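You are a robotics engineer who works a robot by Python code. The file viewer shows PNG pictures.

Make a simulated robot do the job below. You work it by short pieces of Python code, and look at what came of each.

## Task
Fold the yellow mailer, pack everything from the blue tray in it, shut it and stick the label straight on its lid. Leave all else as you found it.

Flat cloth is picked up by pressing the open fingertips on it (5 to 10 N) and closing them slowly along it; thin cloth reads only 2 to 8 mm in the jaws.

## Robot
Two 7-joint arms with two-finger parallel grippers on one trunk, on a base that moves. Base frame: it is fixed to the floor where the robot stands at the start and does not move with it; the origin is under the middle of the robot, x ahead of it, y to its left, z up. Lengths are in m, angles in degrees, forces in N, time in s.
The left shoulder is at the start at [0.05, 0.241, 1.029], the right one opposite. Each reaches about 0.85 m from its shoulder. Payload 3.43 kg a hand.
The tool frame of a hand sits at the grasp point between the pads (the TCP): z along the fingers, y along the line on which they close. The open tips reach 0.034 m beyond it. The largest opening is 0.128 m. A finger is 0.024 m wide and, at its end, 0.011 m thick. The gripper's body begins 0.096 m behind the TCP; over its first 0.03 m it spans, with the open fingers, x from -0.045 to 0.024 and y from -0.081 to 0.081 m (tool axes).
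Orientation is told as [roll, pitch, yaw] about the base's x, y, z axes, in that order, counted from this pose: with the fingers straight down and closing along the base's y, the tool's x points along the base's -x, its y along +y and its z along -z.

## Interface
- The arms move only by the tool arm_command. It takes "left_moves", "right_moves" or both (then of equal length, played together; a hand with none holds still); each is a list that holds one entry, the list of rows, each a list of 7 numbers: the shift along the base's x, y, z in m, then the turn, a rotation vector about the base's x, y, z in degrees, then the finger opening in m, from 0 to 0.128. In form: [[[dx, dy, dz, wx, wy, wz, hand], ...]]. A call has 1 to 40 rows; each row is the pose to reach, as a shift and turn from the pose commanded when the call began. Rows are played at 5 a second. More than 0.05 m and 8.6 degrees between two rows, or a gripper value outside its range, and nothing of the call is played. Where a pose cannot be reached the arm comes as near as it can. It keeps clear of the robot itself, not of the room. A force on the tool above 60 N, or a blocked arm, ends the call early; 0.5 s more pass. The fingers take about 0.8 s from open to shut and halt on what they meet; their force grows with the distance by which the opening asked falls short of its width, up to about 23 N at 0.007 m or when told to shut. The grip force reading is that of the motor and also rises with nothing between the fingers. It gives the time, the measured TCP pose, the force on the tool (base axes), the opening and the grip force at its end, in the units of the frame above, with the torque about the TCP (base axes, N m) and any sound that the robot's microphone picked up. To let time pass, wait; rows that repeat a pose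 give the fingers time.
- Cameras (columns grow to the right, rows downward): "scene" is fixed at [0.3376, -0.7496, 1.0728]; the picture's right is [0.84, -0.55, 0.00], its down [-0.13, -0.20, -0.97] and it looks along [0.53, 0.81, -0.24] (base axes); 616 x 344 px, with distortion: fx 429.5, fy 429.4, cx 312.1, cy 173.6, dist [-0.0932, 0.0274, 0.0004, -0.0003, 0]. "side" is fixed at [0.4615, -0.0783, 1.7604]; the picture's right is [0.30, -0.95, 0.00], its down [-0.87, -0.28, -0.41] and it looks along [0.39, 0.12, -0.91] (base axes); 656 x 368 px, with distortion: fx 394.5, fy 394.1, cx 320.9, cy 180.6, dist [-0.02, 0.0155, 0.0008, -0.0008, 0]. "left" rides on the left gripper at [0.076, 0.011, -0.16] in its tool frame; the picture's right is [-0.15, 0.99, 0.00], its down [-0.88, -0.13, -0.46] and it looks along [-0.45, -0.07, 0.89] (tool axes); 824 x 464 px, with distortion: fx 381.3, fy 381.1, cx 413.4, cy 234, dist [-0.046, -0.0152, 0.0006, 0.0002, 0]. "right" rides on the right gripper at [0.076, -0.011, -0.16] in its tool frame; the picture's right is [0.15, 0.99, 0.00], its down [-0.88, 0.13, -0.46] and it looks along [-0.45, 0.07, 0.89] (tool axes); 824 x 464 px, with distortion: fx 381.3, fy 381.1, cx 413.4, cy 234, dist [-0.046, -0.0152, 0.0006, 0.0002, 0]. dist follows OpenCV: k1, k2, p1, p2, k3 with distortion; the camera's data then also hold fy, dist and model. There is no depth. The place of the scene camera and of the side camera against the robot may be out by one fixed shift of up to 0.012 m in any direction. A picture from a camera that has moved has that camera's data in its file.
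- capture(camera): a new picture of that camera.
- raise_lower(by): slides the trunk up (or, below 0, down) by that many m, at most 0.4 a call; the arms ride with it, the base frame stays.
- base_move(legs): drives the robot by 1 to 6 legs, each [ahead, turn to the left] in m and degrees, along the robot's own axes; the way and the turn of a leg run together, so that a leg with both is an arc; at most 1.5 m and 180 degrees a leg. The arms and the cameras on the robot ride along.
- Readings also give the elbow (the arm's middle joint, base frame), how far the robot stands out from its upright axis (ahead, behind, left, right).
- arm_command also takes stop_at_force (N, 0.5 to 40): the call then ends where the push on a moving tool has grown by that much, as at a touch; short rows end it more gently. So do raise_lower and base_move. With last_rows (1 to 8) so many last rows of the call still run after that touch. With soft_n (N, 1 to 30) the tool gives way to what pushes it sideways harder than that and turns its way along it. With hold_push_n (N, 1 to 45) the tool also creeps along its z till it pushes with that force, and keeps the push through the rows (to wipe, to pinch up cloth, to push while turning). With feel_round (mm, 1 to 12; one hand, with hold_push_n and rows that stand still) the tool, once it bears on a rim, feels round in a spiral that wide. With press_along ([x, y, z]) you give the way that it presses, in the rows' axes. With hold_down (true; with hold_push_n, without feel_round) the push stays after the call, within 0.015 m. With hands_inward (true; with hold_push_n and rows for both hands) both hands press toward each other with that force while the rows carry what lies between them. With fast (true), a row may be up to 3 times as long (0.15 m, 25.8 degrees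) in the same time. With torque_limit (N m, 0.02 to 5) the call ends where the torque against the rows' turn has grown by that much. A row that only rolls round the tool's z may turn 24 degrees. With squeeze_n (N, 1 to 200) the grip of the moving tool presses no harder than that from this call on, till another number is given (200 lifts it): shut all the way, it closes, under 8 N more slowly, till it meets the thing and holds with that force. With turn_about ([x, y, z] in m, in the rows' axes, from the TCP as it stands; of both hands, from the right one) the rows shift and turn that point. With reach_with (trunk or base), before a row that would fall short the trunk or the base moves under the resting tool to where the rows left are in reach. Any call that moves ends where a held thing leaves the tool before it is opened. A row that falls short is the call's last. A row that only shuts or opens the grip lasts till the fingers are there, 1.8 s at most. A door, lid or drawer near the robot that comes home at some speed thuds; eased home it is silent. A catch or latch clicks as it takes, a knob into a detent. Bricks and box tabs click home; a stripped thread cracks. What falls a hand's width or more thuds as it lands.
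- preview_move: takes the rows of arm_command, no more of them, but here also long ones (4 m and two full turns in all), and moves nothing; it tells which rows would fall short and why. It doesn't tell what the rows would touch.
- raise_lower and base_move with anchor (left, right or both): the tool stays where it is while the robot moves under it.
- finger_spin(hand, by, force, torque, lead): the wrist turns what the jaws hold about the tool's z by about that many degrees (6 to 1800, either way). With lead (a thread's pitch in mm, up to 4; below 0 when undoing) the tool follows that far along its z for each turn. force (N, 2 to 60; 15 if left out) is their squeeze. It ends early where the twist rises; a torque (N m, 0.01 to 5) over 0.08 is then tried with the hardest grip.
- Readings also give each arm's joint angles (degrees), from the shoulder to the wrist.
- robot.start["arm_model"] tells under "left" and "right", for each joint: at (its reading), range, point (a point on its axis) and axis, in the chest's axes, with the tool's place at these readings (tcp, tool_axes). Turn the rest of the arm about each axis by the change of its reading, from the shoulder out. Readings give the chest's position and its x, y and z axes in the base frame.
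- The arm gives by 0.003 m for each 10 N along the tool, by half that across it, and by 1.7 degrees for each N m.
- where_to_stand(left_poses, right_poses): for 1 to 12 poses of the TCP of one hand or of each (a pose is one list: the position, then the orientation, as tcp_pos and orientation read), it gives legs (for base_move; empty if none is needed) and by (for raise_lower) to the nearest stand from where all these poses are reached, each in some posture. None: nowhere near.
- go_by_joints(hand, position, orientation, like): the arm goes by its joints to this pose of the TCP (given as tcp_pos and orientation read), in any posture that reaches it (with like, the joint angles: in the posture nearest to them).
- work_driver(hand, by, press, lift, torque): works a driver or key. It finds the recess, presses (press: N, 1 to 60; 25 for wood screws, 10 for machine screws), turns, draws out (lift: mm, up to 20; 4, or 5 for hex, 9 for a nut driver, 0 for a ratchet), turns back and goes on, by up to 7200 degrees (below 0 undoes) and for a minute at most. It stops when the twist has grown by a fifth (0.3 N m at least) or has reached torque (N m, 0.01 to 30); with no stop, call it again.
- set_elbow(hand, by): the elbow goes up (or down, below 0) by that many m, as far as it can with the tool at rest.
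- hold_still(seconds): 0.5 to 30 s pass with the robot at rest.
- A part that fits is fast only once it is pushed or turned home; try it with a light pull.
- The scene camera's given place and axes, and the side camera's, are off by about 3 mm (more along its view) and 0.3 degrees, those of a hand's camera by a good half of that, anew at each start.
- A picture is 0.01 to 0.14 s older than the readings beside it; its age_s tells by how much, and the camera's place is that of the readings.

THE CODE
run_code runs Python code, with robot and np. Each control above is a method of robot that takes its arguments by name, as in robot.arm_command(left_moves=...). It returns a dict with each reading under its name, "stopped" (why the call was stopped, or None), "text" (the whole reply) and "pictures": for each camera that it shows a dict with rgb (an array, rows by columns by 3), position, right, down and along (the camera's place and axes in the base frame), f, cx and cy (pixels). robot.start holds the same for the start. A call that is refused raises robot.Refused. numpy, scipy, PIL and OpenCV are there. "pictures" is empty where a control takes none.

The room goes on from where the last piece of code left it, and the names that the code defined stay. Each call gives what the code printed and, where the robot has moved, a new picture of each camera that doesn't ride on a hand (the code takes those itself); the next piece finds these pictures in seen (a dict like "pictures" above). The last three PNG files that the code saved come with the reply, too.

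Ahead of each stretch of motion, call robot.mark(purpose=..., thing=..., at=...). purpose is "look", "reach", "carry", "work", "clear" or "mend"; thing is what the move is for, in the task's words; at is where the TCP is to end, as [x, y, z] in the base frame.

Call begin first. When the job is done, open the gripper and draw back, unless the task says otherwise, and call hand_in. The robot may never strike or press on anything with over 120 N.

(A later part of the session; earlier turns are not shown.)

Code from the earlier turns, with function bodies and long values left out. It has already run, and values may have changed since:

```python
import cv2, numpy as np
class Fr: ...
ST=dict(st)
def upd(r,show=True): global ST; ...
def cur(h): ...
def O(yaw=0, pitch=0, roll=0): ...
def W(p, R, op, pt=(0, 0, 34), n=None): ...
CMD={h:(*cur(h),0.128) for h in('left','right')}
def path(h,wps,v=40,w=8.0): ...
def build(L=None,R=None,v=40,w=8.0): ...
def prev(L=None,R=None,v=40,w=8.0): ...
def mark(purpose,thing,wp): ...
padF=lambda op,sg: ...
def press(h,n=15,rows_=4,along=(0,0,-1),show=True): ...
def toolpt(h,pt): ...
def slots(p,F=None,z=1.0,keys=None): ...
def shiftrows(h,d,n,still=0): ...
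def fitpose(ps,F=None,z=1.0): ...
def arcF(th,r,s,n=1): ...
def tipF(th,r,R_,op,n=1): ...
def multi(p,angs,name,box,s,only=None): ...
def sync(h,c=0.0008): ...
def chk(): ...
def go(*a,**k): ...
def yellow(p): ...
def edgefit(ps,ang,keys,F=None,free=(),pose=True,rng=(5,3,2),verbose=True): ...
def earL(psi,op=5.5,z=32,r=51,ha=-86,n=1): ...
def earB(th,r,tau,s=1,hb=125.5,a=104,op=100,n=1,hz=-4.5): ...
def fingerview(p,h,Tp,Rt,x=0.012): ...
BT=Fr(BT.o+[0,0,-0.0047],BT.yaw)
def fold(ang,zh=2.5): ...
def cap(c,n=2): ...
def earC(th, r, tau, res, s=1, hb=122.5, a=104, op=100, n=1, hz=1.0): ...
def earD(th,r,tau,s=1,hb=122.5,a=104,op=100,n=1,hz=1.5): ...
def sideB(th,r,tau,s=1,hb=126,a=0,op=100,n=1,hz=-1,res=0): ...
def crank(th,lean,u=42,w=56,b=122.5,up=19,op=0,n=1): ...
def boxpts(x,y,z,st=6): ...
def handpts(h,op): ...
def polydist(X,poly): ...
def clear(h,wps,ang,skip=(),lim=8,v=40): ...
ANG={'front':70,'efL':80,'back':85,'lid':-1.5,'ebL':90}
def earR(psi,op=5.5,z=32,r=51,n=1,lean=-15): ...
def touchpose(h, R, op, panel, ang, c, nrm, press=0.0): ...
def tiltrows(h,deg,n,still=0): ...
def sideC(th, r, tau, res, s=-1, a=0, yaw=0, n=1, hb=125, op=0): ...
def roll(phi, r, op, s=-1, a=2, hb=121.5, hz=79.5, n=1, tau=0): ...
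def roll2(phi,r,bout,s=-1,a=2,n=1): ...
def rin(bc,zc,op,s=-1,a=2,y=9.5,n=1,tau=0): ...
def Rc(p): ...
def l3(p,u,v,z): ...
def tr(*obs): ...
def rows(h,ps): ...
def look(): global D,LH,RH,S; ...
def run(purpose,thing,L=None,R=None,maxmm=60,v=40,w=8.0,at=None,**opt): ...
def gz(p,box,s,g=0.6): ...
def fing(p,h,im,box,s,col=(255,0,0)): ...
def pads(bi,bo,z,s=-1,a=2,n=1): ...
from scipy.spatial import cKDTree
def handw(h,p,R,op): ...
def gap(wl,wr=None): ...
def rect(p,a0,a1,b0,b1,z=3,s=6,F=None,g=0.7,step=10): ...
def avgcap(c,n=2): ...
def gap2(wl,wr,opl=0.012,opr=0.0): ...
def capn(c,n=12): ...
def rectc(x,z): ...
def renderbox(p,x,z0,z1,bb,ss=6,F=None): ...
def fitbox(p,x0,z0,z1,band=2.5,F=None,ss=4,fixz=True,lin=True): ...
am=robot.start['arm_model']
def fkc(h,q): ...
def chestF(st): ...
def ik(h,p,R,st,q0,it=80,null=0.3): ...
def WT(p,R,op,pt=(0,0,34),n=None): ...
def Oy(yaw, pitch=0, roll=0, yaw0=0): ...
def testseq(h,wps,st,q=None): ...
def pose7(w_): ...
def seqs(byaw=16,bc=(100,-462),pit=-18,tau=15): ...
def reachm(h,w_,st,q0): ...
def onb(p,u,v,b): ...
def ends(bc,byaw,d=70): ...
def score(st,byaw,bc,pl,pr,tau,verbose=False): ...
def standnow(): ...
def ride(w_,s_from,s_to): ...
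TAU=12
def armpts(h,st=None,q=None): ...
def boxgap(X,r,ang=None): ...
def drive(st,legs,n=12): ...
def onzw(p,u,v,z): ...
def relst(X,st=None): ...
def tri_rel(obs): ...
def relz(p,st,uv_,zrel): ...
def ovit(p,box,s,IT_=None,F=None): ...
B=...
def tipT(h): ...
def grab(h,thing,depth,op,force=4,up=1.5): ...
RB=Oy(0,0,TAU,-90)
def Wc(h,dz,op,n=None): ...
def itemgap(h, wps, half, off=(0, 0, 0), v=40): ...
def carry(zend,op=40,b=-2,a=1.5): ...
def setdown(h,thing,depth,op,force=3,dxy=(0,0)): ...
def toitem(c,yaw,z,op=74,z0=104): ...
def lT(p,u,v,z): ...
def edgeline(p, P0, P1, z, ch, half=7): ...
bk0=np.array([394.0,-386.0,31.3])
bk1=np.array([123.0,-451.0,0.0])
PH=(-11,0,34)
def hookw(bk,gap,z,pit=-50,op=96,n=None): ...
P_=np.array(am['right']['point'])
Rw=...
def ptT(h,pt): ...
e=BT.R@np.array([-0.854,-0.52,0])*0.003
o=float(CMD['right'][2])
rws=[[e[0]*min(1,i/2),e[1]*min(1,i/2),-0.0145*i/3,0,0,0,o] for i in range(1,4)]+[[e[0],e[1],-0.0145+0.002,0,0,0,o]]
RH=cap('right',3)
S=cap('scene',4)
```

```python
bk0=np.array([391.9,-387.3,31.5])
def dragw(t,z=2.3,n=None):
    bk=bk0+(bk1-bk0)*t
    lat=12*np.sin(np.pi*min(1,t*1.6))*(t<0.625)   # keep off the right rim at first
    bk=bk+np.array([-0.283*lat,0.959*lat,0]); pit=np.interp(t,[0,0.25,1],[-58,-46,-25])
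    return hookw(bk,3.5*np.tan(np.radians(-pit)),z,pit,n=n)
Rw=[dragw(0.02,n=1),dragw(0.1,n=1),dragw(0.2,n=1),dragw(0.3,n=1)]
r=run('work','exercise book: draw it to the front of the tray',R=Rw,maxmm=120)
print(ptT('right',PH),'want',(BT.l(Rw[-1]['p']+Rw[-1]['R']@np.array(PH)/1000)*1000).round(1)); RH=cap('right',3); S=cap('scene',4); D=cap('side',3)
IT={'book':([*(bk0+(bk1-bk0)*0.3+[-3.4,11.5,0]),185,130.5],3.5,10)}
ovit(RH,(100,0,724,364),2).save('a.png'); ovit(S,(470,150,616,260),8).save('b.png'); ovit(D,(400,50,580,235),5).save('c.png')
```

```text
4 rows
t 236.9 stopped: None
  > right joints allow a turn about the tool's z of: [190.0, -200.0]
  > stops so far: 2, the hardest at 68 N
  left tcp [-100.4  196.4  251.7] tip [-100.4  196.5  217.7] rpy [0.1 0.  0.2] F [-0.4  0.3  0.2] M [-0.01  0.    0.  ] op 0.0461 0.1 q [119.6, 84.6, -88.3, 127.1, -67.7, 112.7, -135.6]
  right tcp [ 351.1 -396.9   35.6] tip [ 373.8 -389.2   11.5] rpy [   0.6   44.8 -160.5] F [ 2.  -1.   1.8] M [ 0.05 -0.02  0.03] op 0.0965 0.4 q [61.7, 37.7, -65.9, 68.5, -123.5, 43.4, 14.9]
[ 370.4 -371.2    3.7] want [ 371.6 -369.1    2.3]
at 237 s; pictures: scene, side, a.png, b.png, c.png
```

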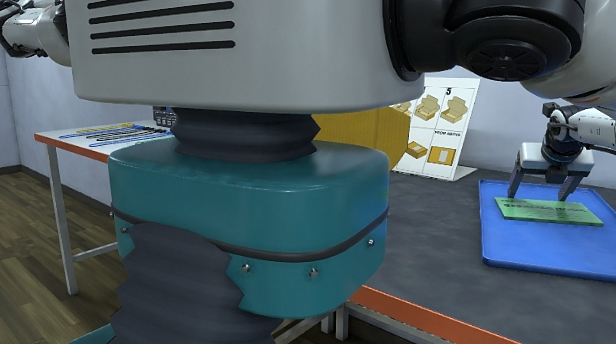

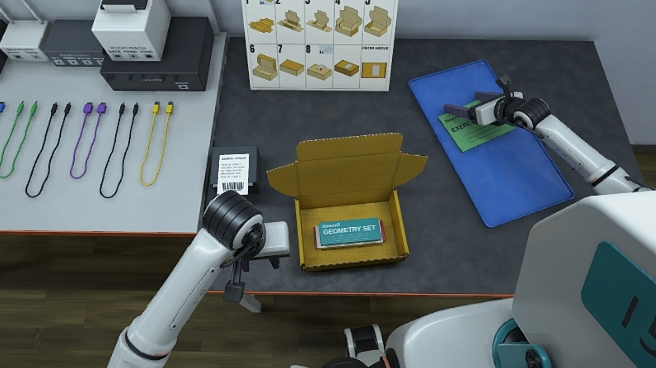

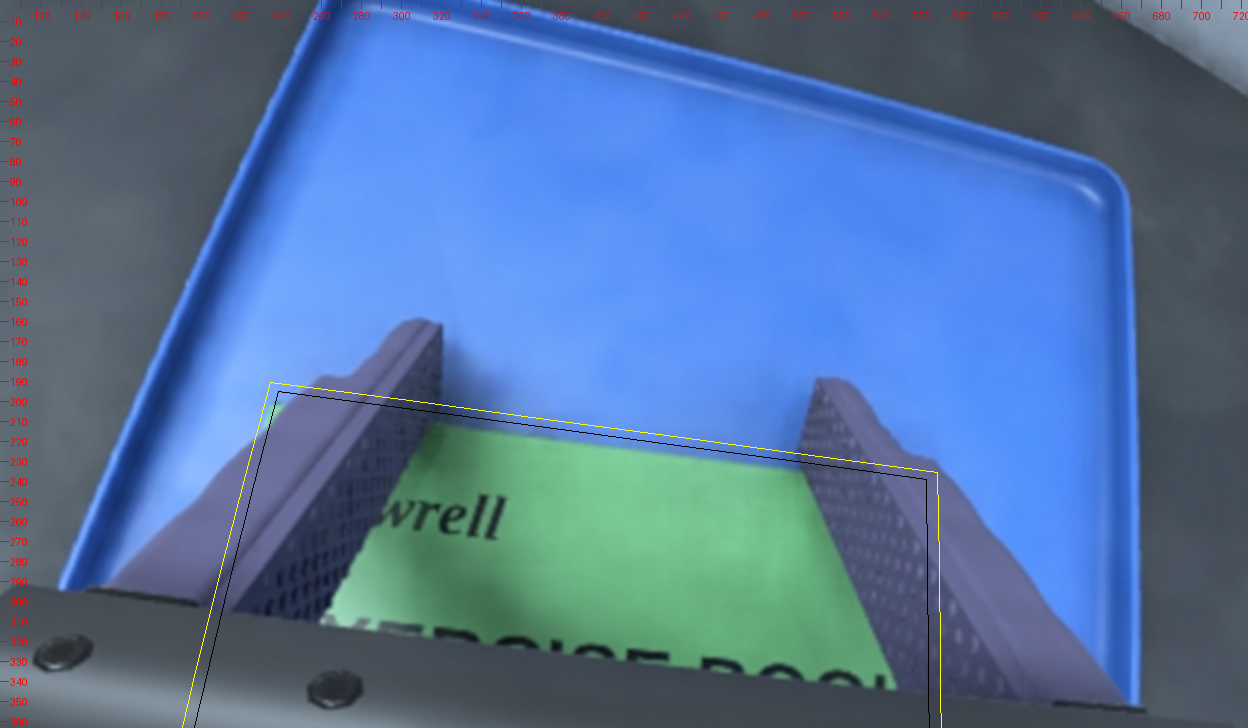

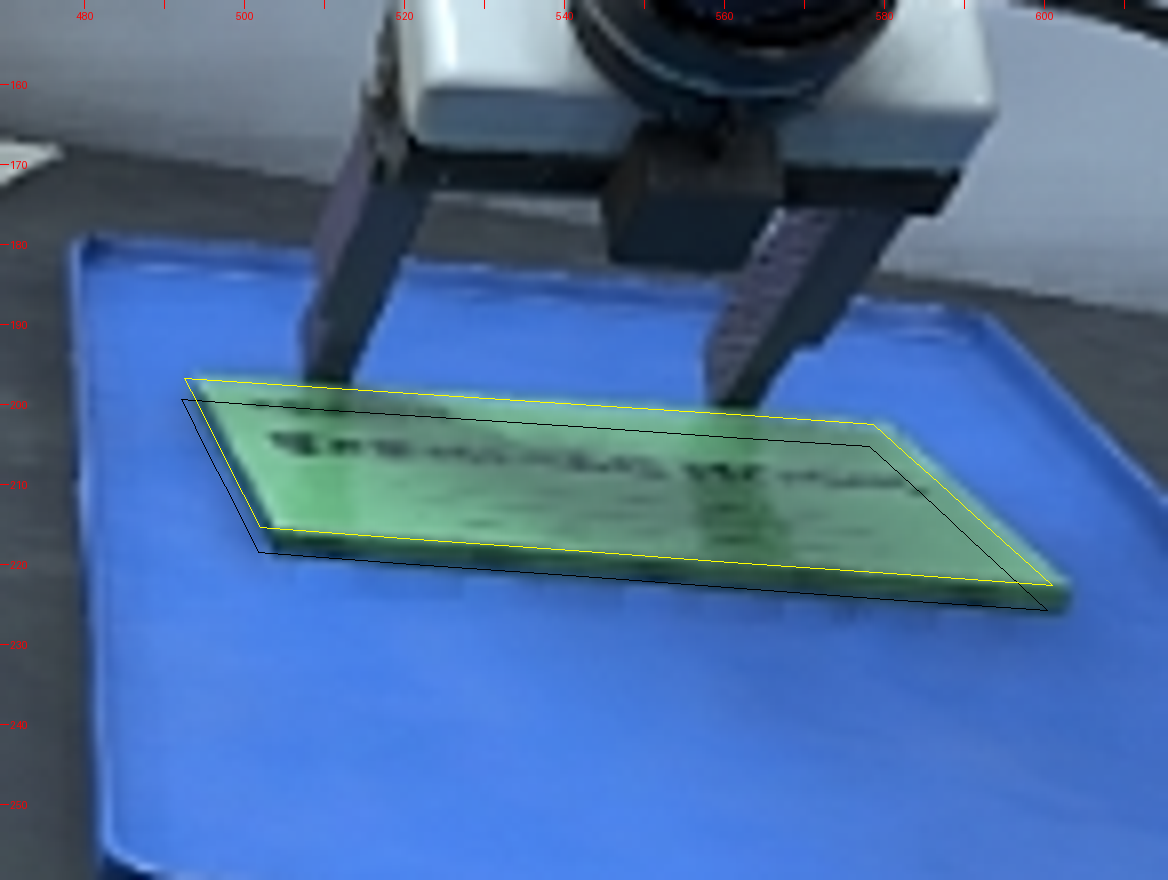

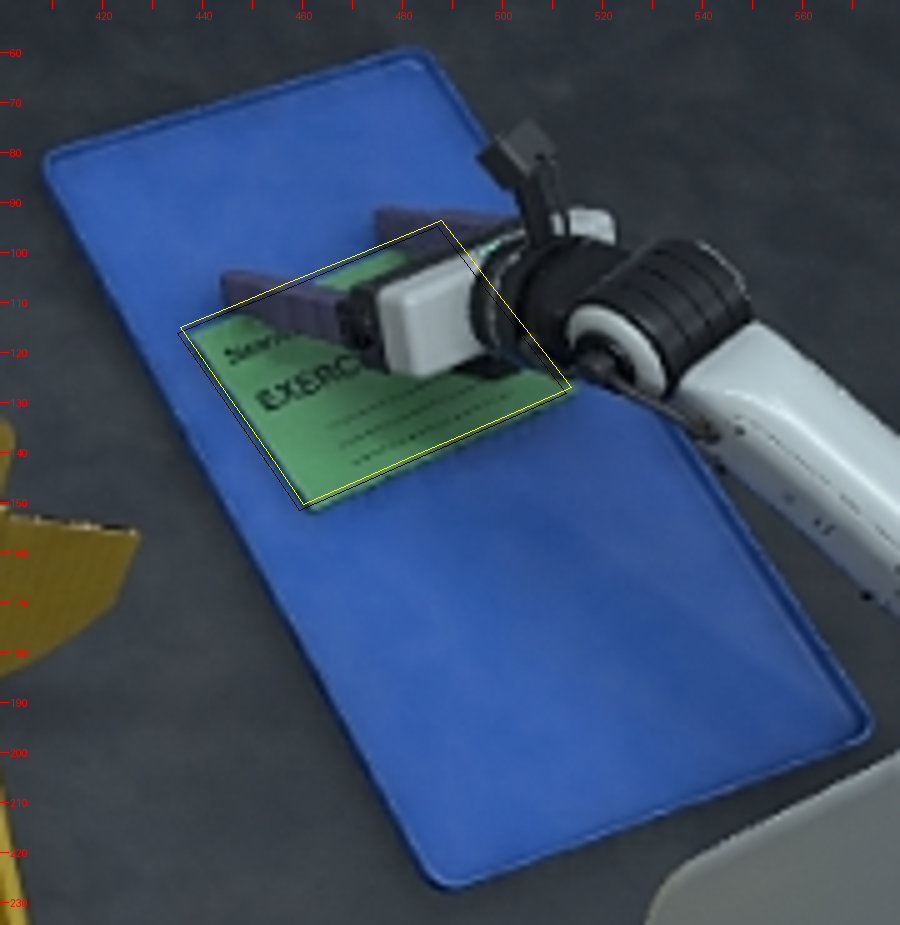

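```python
TC=np.array([262,-414.5]); tu=np.array([np.cos(np.radians(16.4)),np.sin(np.radians(16.4))]); tv=np.array([-tu[1],tu[0]])
OPB=42
def bookhands(c,yaw,z,pl=-8,pr=-8,gap=0,F='T',lean=10,n=None):
    vv=np.array([-np.sin(np.radians(yaw)),np.cos(np.radians(yaw))]); f=WT if F=='T' else W; c=np.array(c,float)
    # contact point: end of the outer finger's pad
    return (f((*(c+vv*(92.5+gap)),z),Oy(yaw,pl,-lean,0),OPB,pt=(0,OPB/2,34),n=n), f((*(c-vv*(92.5+gap)),z),Oy(yaw,pr,lean,-180),OPB,pt=(0,OPB/2,34),n=n))
stn=standnow()
for yaw in(16,8,0,-8):
    rel_=np.radians(abs(yaw-16.4)); hl=92.5*np.sin(rel_)+65*np.cos(rel_); hw_=92.5*np.cos(rel_)+65*np.sin(rel_)
    lat=min(123-hw_-5,123-20-92.5*np.cos(rel_)-12*np.sin(rel_)); c=TC+tu*(-240+hl+7)+tv*lat
    for pl in(-6,-14,-22):
        out=[]
        for hd_ in(stn[2],0,-3):
            wl_,wr_=bookhands(c,yaw,5,pl); q,err,mg,el=ik('left',wl_['p'],wl_['R'],(stn[0],stn[1],hd_,stn[3]),[90,-15,-107,66,-104,70,-70]); 
            wl2,_=bookhands((7,0),0,40,pl,F='B'); q2,err2,mg2,el2=ik('left',wl2['p'],wl2['R'],(stn[0],stn[1],hd_,stn[3]),[100,80,-110,135,-105,65,-114])
            out.append((round(mg if err<1 else -err),round(mg2 if err2<1 else -err2)))
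        print(yaw,c.round(0),pl,out)
```

```text
16 [  99. -452.] -6 [(-21, 20), (6, 15), (10, 13)]
16 [  99. -452.] -14 [(-21, 12), (4, 8), (8, 5)]
16 [  99. -452.] -22 [(-33, 5), (2, 1), (5, -9)]
8 [ 110. -449.] -6 [(-29, 20), (6, 15), (11, 13)]
8 [ 110. -449.] -14 [(-3, 12), (6, 8), (10, 5)]
8 [ 110. -449.] -22 [(0, 5), (5, 1), (9, -9)]
0 [ 120. -445.] -6 [(-47, 20), (6, 15), (11, 13)]
0 [ 120. -445.] -14 [(0, 12), (8, 8), (12, 5)]
0 [ 120. -445.] -22 [(1, 5), (9, 1), (12, -9)]
-8 [ 130. -446.] -6 [(-102, 20), (2, 15), (8, 13)]
-8 [ 130. -446.] -14 [(-14, 12), (8, 8), (12, 5)]
-8 [ 130. -446.] -22 [(2, 5), (10, 1), (14, -9)]
at 237 s; pictures: none, as the robot has not moved
```

```python
bk1=np.array([120.0,-446.5,4.0])     # the book runs about 4 mm ahead of this
bkm=np.array([391.9,-387.3,31.5])+(np.array([123,-451,0])-np.array([391.9,-387.3,31.5]))*0.3+[-3.4,11.5,0]
def dragw(t,z=2.0,n=1):
    bk=bkm+(bk1-bkm)*t; pit=np.interp(t,[0,1],[-44.6,-25]); return hookw(bk,3.5*np.tan(np.radians(-pit)),z,pit,n=n)
stG=(stn[0],stn[1],stn[2]-7,stn[3])
hl_,hr_=bookhands((116,-448),4,42,-6,-6,gap=9)
pl_,pr_=ride(hl_,stG,stn),ride(hr_,stG,stn)
Rw=[dragw(t) for t in(0.12,0.28,0.44,0.6,0.76,0.9,1.0)]+[hookw(bk1,6,24,-22,op=86,n=1),dict(pr_,n=3)]
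Lw=[W((-75,20,185),O(0,-3,-4),OPB,n=4),W((-30,-170,140),O(3,-5,-8),OPB,n=4),dict(pl_,n=3)]
def gaps(Lw,Rw,v=40):
    ps,kw=build(Lw,Rw,v,8.0); out=[]
    for i in range(len(ps['left'])):
        XL=np.vstack(list(handpts('left',ps['left'][i][2]).values()))@ps['left'][i][1].T+ps['left'][i][0]*1000
        XR=np.vstack(list(handpts('right',ps['right'][i][2]).values()))@ps['right'][i][1].T+ps['right'][i][0]*1000
        out.append(round(cKDTree(XL).query(XR)[0].min()))
    return out
def armgaps(h,wps,st=None,q=None,v=40,ang=None):
    st=st or standnow(); q=ST[h+'_joint angles'] if q is None else q; out=[]
    for p,R,o in path(h,wps,v):
        q,err,mg,el=ik(h,p,R,st,q,it=25); X,r_,_,_=armpts(h,st,q); out.append((boxgap(X,r_,ang)[1],round(mg if err<1 else -err)))
    return out
print(len(path('left',Lw)),len(path('right',Rw))); print(gaps(Lw,Rw)); clear('left',Lw,ANG,lim=25); print(armgaps('left',Lw)); prev(L=Lw,R=Rw)
print((BT.l(pl_['p'])*1000).round(),(BT.l(pr_['p'])*1000).round())
```

```text
14 11
[536, 486, 437, 389, 346, 304, 265, 227, 191, 158, 126, 95, 69, 46]
 row 12 ['body-duR 12']
 row 13 ['body-duR 1']
[(228, 9), (214, 11), (205, 10), (197, 10), (186, 12), (175, 14), (163, 18), (152, 22), (144, 27), (115, 36), (88, 31), (67, 25), (50, 18), (43, 10)]
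14 rows: every row is in reach
[ 124. -301.   79.] [ 157. -471.   79.]
at 237 s; pictures: scene, side
```

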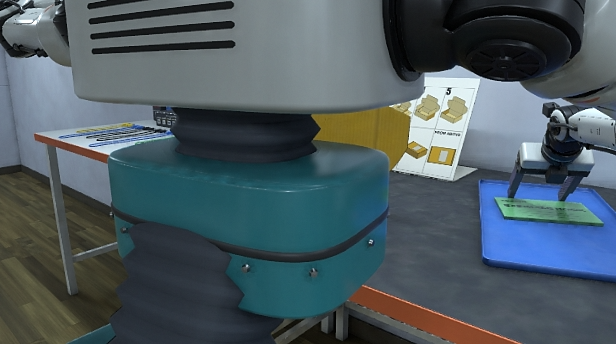

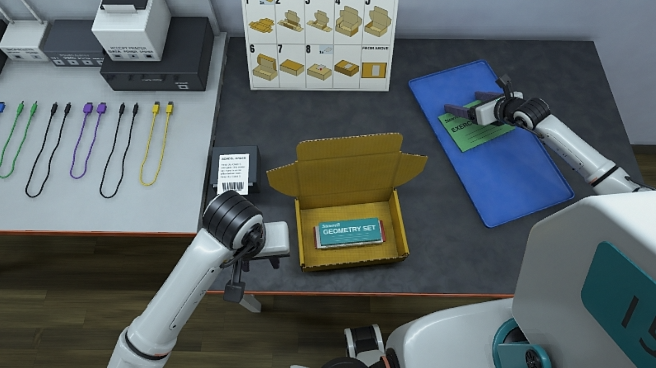

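```python
pl2=dict(pl_); pl2['p']=pl_['p']+BT.R@np.array([-0.065,0.0,0.025])
Lw=[W((-80,20,185),O(0,-3,-4),OPB,n=4),W((-35,-200,125),O(3,-5,-8),OPB,n=5),dict(pl2,n=3)]
Rw=[dragw(t) for t in(0.1,0.24,0.38,0.52,0.66,0.8,0.92,1.0)]+[hookw(bk1,6,24,-22,op=86,n=1),dict(pr_,n=3)]
print(len(path('left',Lw)),len(path('right',Rw))); print(gaps(Lw,Rw)); clear('left',Lw,ANG,lim=25); print(armgaps('left',Lw))
if len(path('left',Lw))==len(path('right',Rw)):
    r=run('work','exercise book: draw it to the front of the tray',L=Lw,R=Rw,maxmm=600)
    look()
```

```text
13 12
[536, 487, 438, 390, 341, 294, 248, 205, 166, 133, 109, 83, 63]
[(229, 9), (216, 10), (208, 9), (201, 9), (188, 11), (176, 14), (163, 18), (153, 24), (142, 30), (122, 31), (104, 26), (90, 20), (78, 15)]
at 237 s; pictures: none, as the robot has not moved
```

```python
Rw[-1]=dict(pr_,n=4)
print(len(path('left',Lw)),len(path('right',Rw))); print(gaps(Lw,Rw))
if len(path('left',Lw))==len(path('right',Rw)):
    r=run('work','exercise book: draw it to the front of the tray',L=Lw,R=Rw,maxmm=600)
    look()
```

```text
13 13
[536, 485, 436, 388, 339, 292, 247, 205, 168, 138, 112, 85, 63]
13 rows
t 240.2 stopped: None
  > left joints allow a turn about the tool's z of: [80.0, -260.0]
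  > right joints allow a turn about the tool's z of: [150.0, -190.0]
  > stops so far: 2, the hardest at 68 N
  left tcp [  61.2 -305.   104.2] tip [  65.6 -310.2   70.9] rpy [-9.8 -5.9  9.2] F [0.1 0.6 0.3] M [ 0.01 -0.   -0.01] op 0.0419 0.0 q [98.3, -7.0, -100.0, 79.0, -86.0, 71.2, -88.1]
  right tcp [ 148.7 -481.7   79. ] tip [ 151.3 -475.5   45.7] rpy [  -9.8    5.8 -172.6] F [-0.7  0.9 -0.1] M [-0.01  0.   -0.03] op 0.0415 0.1 q [65.3, 58.0, -60.6, 90.7, -96.2, 88.7, 23.7]
  resync left [2.8 1.8 0.3] 0.26
at 240 s; pictures: scene, side, h.png
```

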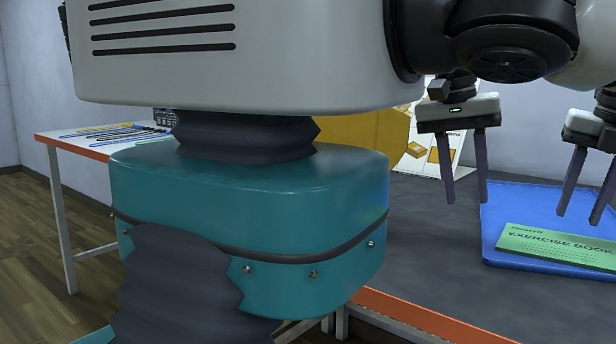

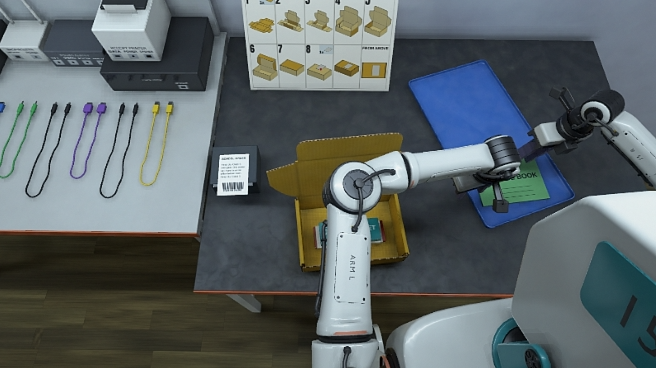

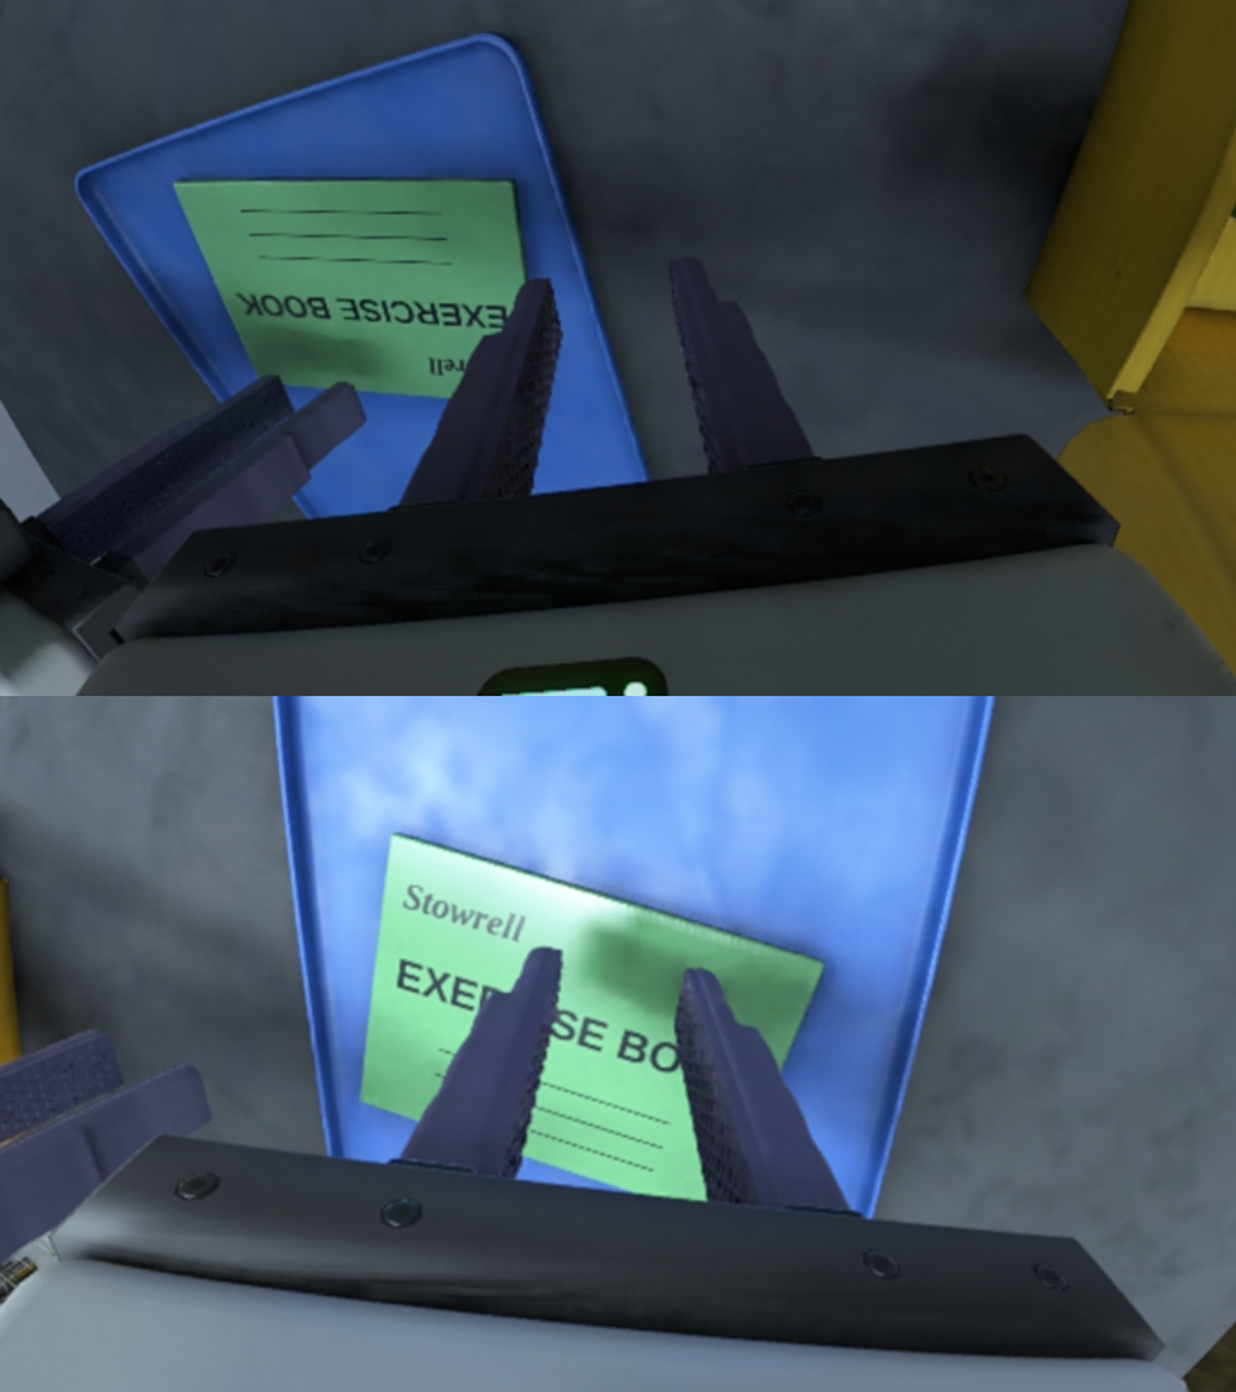

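```python
LH=cap('left',4); RH=cap('right',4)
cR=[lT(RH,u/1.5,(v-696)/1.5,9) for u,v in((392,835),(361,1101),(824,965))]; cL=[lT(LH,u/1.5,v/1.5,9) for u,v in((515,183),(174,184))]
print(cR,cL)
RLc,FLc,RRc=[c[:2] for c in cR]; cen=(FLc+RRc)/2; yw=np.degrees(np.arctan2(*(RLc-RRc)[::-1]))-90; print(cen,yw,np.linalg.norm(RLc-RRc),np.linalg.norm(RLc-FLc))
yw2=np.degrees(np.arctan2(*(cL[0]-cL[1])[1::-1]))-90; print((cL[0]+cL[1])[:2]/2+65*np.array([np.cos(np.radians(yw2)),np.sin(np.radians(yw2))]),yw2)
for pl in(-6,-14):
    wl_,wr_=bookhands(cen,yw,5,pl,-6,gap=3); prev(L=[wl_],R=[wr_])
IT={'book':([*cen,yw,185,130],3,9)}
ovit(RH,(150,0,724,364),2).save('a.png'); ovit(LH,(30,0,500,364),2).save('b.png')
```

```text
[array([ 176.8, -348.7,    9. ]), array([  46.3, -358.2,    9. ]), array([ 190.1, -535.7,    9. ])] [array([  45.6, -360.4,    9. ]), array([  59.4, -544.3,    9. ])]
[ 118.2  -446.95] 4.06819701704471 187.47237129774624 130.8453285371702
[ 117.31775794 -447.48602469] 4.291476947096314
3 rows: left hand would fall short: row 3 (row 3: the arm would meet the robot's body; short by 0.035 m and 2.0 degrees; no clear posture reaches the last pose from here; it does with the tool turned by [-13.0, -6.0, -2.0] degrees about the base axes; with reach_with the robot looks for a place from which the rows are in reach)
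3 rows: left hand would fall short: row 3 (row 3: the arm would meet the robot's body; short by 0.032 m and 3.0 degrees; no clear posture reaches the last pose from here; it does with the tool turned by [-13.0, -7.0, -4.0] degrees about the base axes; with reach_with the robot looks for a place from which the rows are in reach)
at 240 s; pictures: scene, side, a.png, b.png
```

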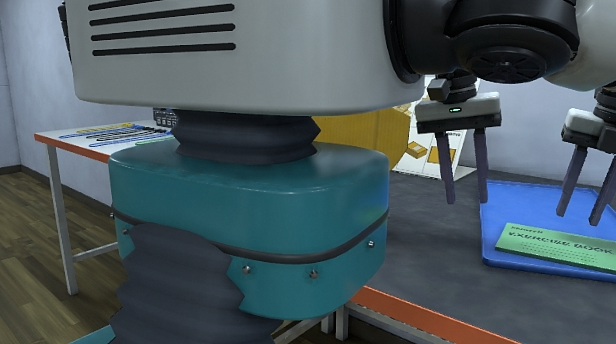

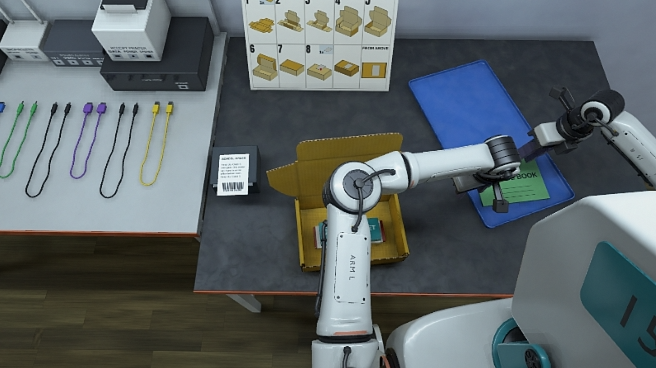

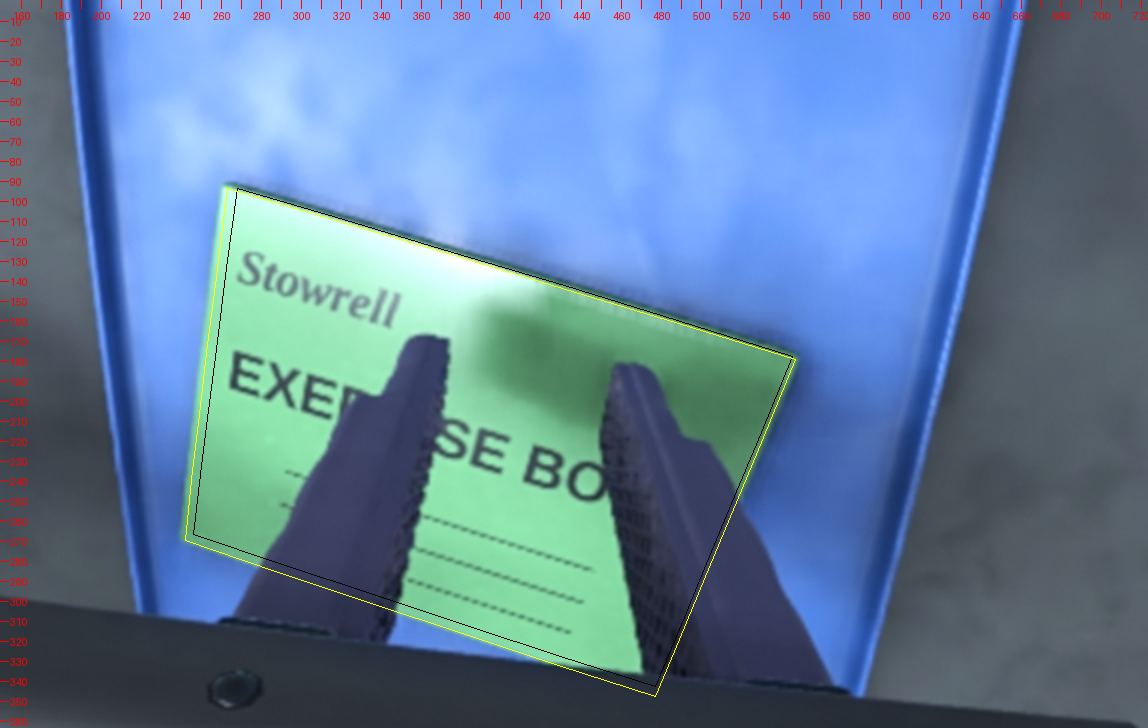

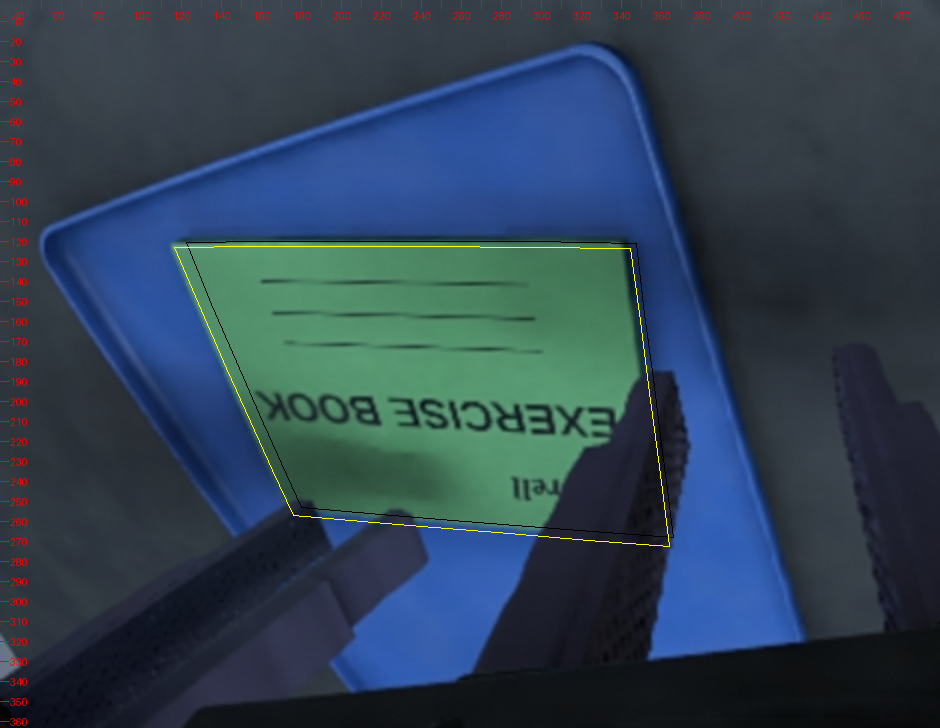

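```python
stn=standnow(); cen=np.array([117.8,-447.2]); yw=4.15
def Bc(a,b): return (BT.l(B.w(np.array([a,b,0])/1000))*1000)[:2]
yB=B.yaw-BT.yaw
def bookpath(z0=4,zend=44,pl=-6,pr=-6):
    return [(cen,yw,z0,None),(cen+[-4,0],yw,z0+24,1),((15,-385),yw,85,None),(Bc(0,-270),yB,100,None),(Bc(0,-20),yB,100,None),(Bc(5,0),yB,84,1),(Bc(7,0),yB,zend,2)]
for dh in(-6,-8,-10):
    stG=(stn[0],stn[1],stn[2]+dh,stn[3]); Lw=[];Rw=[]
    for c,y_,z_,n_ in bookpath():
        a_,b_=bookhands(c,y_,z_,-6,-6,n=n_); Lw.append(ride(a_,stG,stn)); Rw.append(ride(b_,stG,stn))
    print(dh); prev(L=Lw[:1],R=Rw[:1]); prev(L=Lw,R=Rw)
```

```text
-6
3 rows: every row is in reach
21 rows: every row is in reach
-8
3 rows: every row is in reach
21 rows: every row is in reach
-10
3 rows: every row is in reach
21 rows: every row is in reach
at 240 s; pictures: scene, side
```

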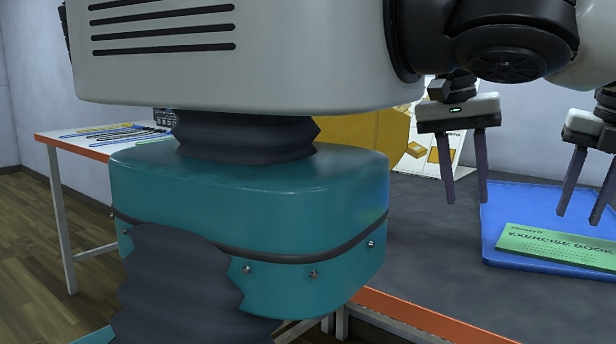

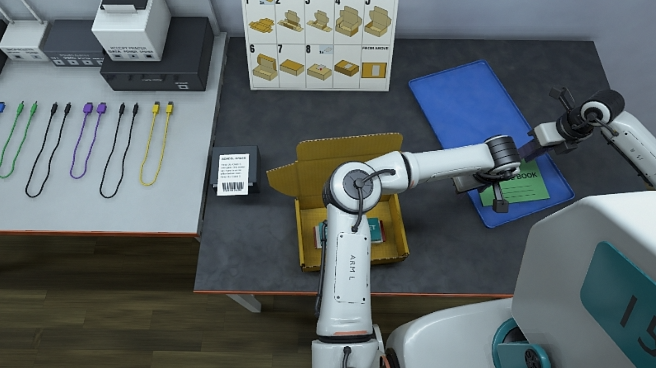

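```python
stG=(stn[0],stn[1],stn[2]-7.5,stn[3])
X,r_,_,_=armpts('left',stG); g0=boxgap(X,r_); print(g0, (BT.l(np.array(ST['left_elbow']))*1000).round())
q=ST['left_joint angles']
for c,y_,z_,n_ in bookpath():
    a_,b_=bookhands(c,y_,z_,-6,-6); q,err,mg,el=ik('left',a_['p'],a_['R'],stG,q); X,r_,_,_=armpts('left',stG,q); print(boxgap(X,r_),round(mg),el.round())
if g0[1]>25:
    robot.mark(purpose='reach',thing='exercise book',at=[float(x) for x in bookhands(cen,yw,5)[0]['p']])
    r=upd(robot.base_move(legs=[[0,-7.5]]))
    for h in('left','right'): CMD[h]=(*cur(h),CMD[h][2])
    print(np.round(standnow(),4)); look()
```

```text
('tuck', 73) [-48.  20. 379.]
('tuck', 55) 8 [-32. -58. 328.]
('tuck', 58) 9 [-30. -54. 341.]
('tuck', 79) 25 [-19.  28. 397.]
('tuck', 102) 27 [-37. 148. 409.]
('tuck', 101) 11 [-224.  342.  363.]
('tuck', 92) 13 [-239.  348.  355.]
('tuck', 81) 14 [-235.  347.  348.]
t 241.3 stopped: None
  > stops so far: 2, the hardest at 68 N
  left tcp [  40.4 -359.2  105. ] tip [  44.  -364.9   71.7] rpy [-9.9 -5.9  1.7] F [-0.8  0.   1.7] M [-0.01  0.   -0.01] op 0.0419 0.1 q [98.3, -6.9, -100.1, 79.0, -86.0, 71.1, -88.1]
  right tcp [ 103.8 -546.1   79.5] tip [ 107.2 -540.3   46.2] rpy [ -9.8   5.8 179.8] F [ 0.3 -0.1  0.1] M [0.01 0.02 0.  ] op 0.0415 0.1 q [65.2, 58.2, -60.6, 90.8, -96.2, 88.7, 23.7]
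[-0.378  -0.1878 -2.35    1.1205]
at 241 s; pictures: scene, side, h.png
```

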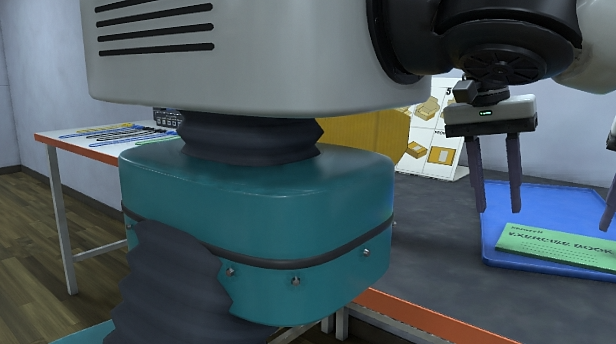

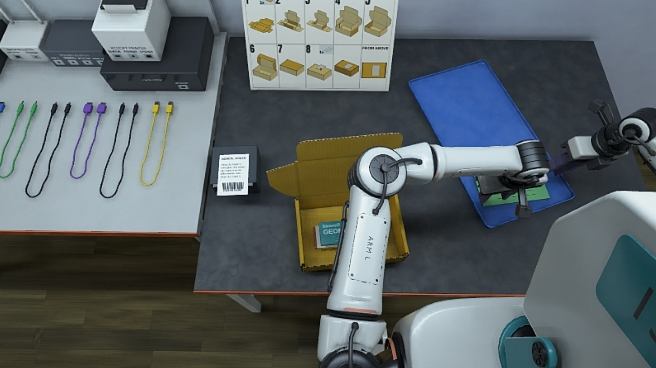

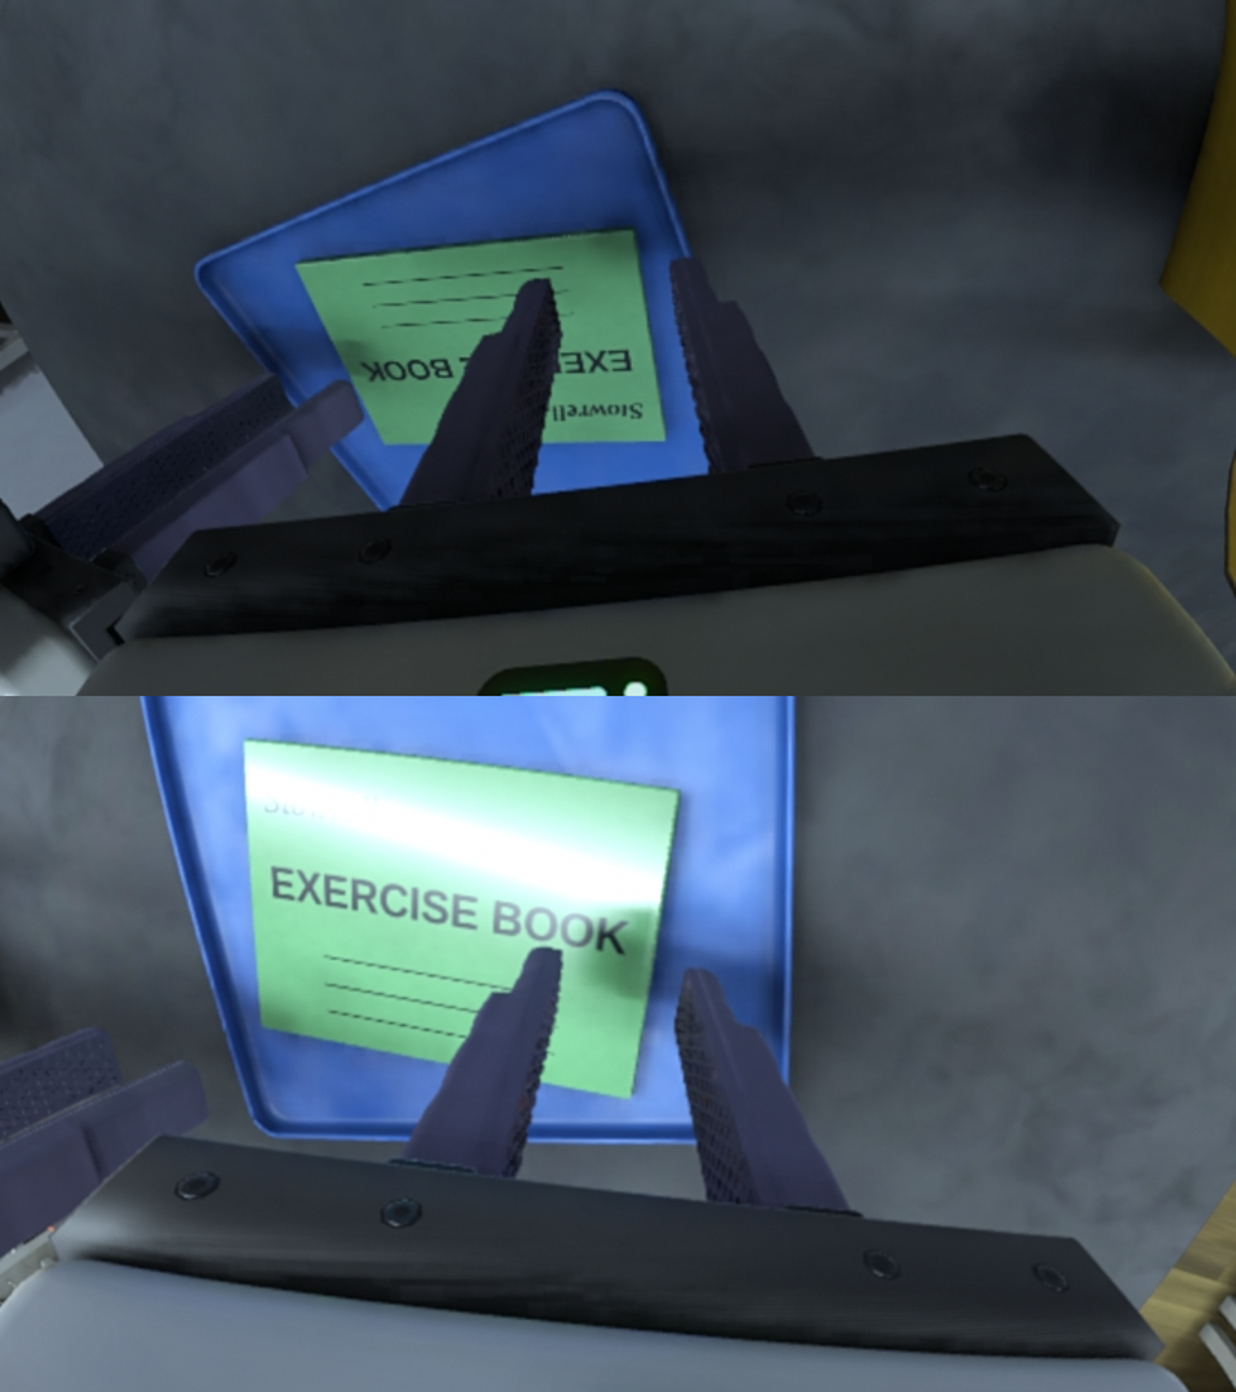

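```python
LH=cap('left',4); RH=cap('right',4)
cR=np.array([lT(RH,u/1.5,(v-696)/1.5,9)[:2] for u,v in((244,740),(261,1027),(631,1098),(679,791))]); cL=np.array([lT(LH,u/1.5,v/1.5,9)[:2] for u,v in((665,440),(634,230),(296,264),(384,443))])
for c_ in(cR,cL):
    ax_=(c_[0]+c_[1]-c_[2]-c_[3])/2; print(c_.tolist(),c_.mean(0).round(1),np.linalg.norm(ax_).round(1),(np.degrees(np.arctan2(ax_[1],ax_[0]))-90).round(2))
rect(LH,20,220,-400,-290,z=6,s=5,F=BT).save('a.png')
cen=np.array([117.8,-447.2]); yw=4.15
PC=(0,OPB/2,34)
l1,r1=bookhands(cen,yw,24,-6,-6,gap=5); l2,r2=bookhands(cen,yw,14,-6,-6,gap=4)
print(gaps([l1,l2],[r1,r2])); prev(L=[l1,l2],R=[r1,r2])
```

```text
[[177.5, -347.3], [45.8, -356.4], [60.8, -545.1], [191.4, -534.9]] [ 118.9 -445.9] 188.7 4.39
[[173.2, -351.4], [45.3, -360.0], [58.9, -543.0], [186.9, -534.8]] [ 116.1 -447.3] 183.7 4.26
[50, 38, 36]
3 rows: every row is in reach
at 241 s; pictures: scene, side, a.png
```

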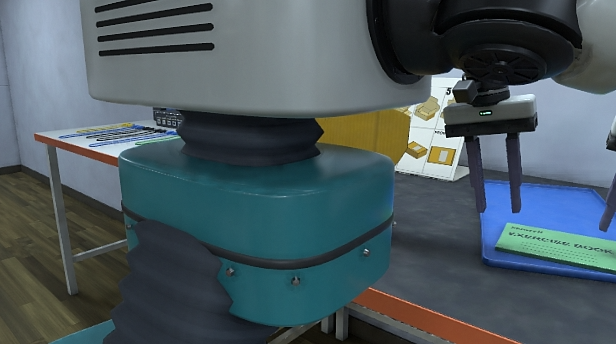

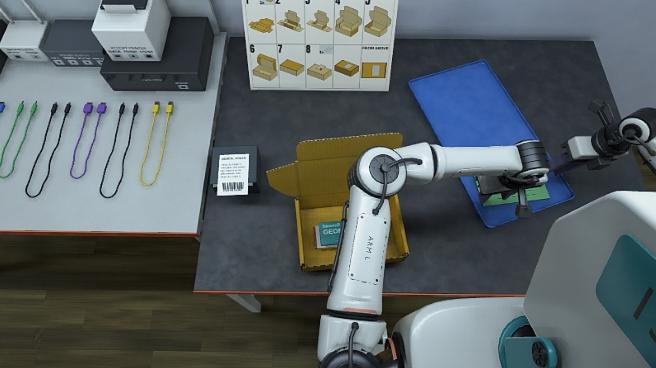

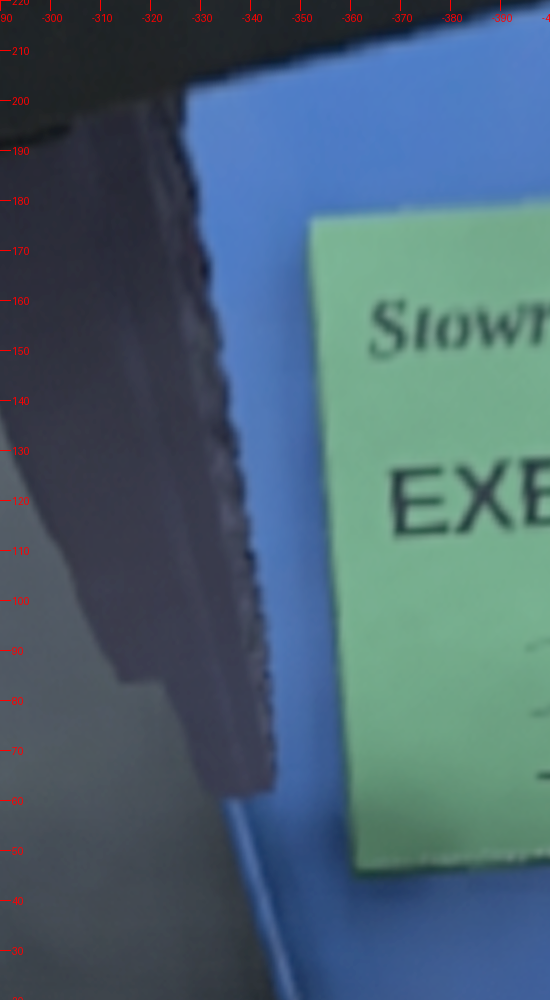

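```python
cen=np.array([117.3,-446.8]); yw=4.3
l1,r1=bookhands(cen,yw,28,-6,-6,gap=5); l2,r2=bookhands(cen,yw,14,-6,-6,gap=3.5,n=1)
r=run('reach','exercise book',L=[l1,l2],R=[r1,r2],maxmm=120,at='left')
def endrel():
    vv=np.array([-np.sin(np.radians(yw)),np.cos(np.radians(yw))]); uu=np.array([vv[1],-vv[0]])
    for h in('left','right'):
        P_=ptT(h,PC); print(' ',h,'along',((P_[:2]-cen)@uu).round(1),'across',((P_[:2]-cen)@vv).round(1),'z',P_[2])
endrel(); look()
gz(LH,(330,120,560,330),4).save('a.png'); gz(RH,(330,120,560,330),4,g=1).save('b.png'); gz(S,(470,190,616,290),8).save('c.png')
```

```text
3 rows
t 242.3 stopped: None
  > left joints allow a turn about the tool's z of: [70.0, -270.0]
  > right joints allow a turn about the tool's z of: [150.0, -190.0]
  > stops so far: 2, the hardest at 68 N
  left tcp [ 105.2 -376.2   50.9] tip [ 108.8 -381.8   17.6] rpy [-9.8 -5.8  2.4] F [ 0.4 -0.3 -0.3] M [0.   0.   0.01] op 0.0419 0.1 q [90.0, -13.3, -102.6, 57.2, -86.6, 68.6, -102.5]
  right tcp [ 106.3 -537.3   51. ] tip [ 109.7 -531.6   17.7] rpy [  -9.7    5.9 -179.7] F [1.2 0.  0.3] M [ 0.01 -0.   -0.01] op 0.0415 0.1 q [62.7, 56.4, -61.8, 89.8, -98.2, 85.4, 23.5]
  resync right [-2.4 -0.9  0.1] 0.43
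  left along 0.9 across 94.0 z 14.0
  right along -2.5 across -97.1 z 14.1
at 242 s; pictures: scene, side, a.png, b.png, c.png
```

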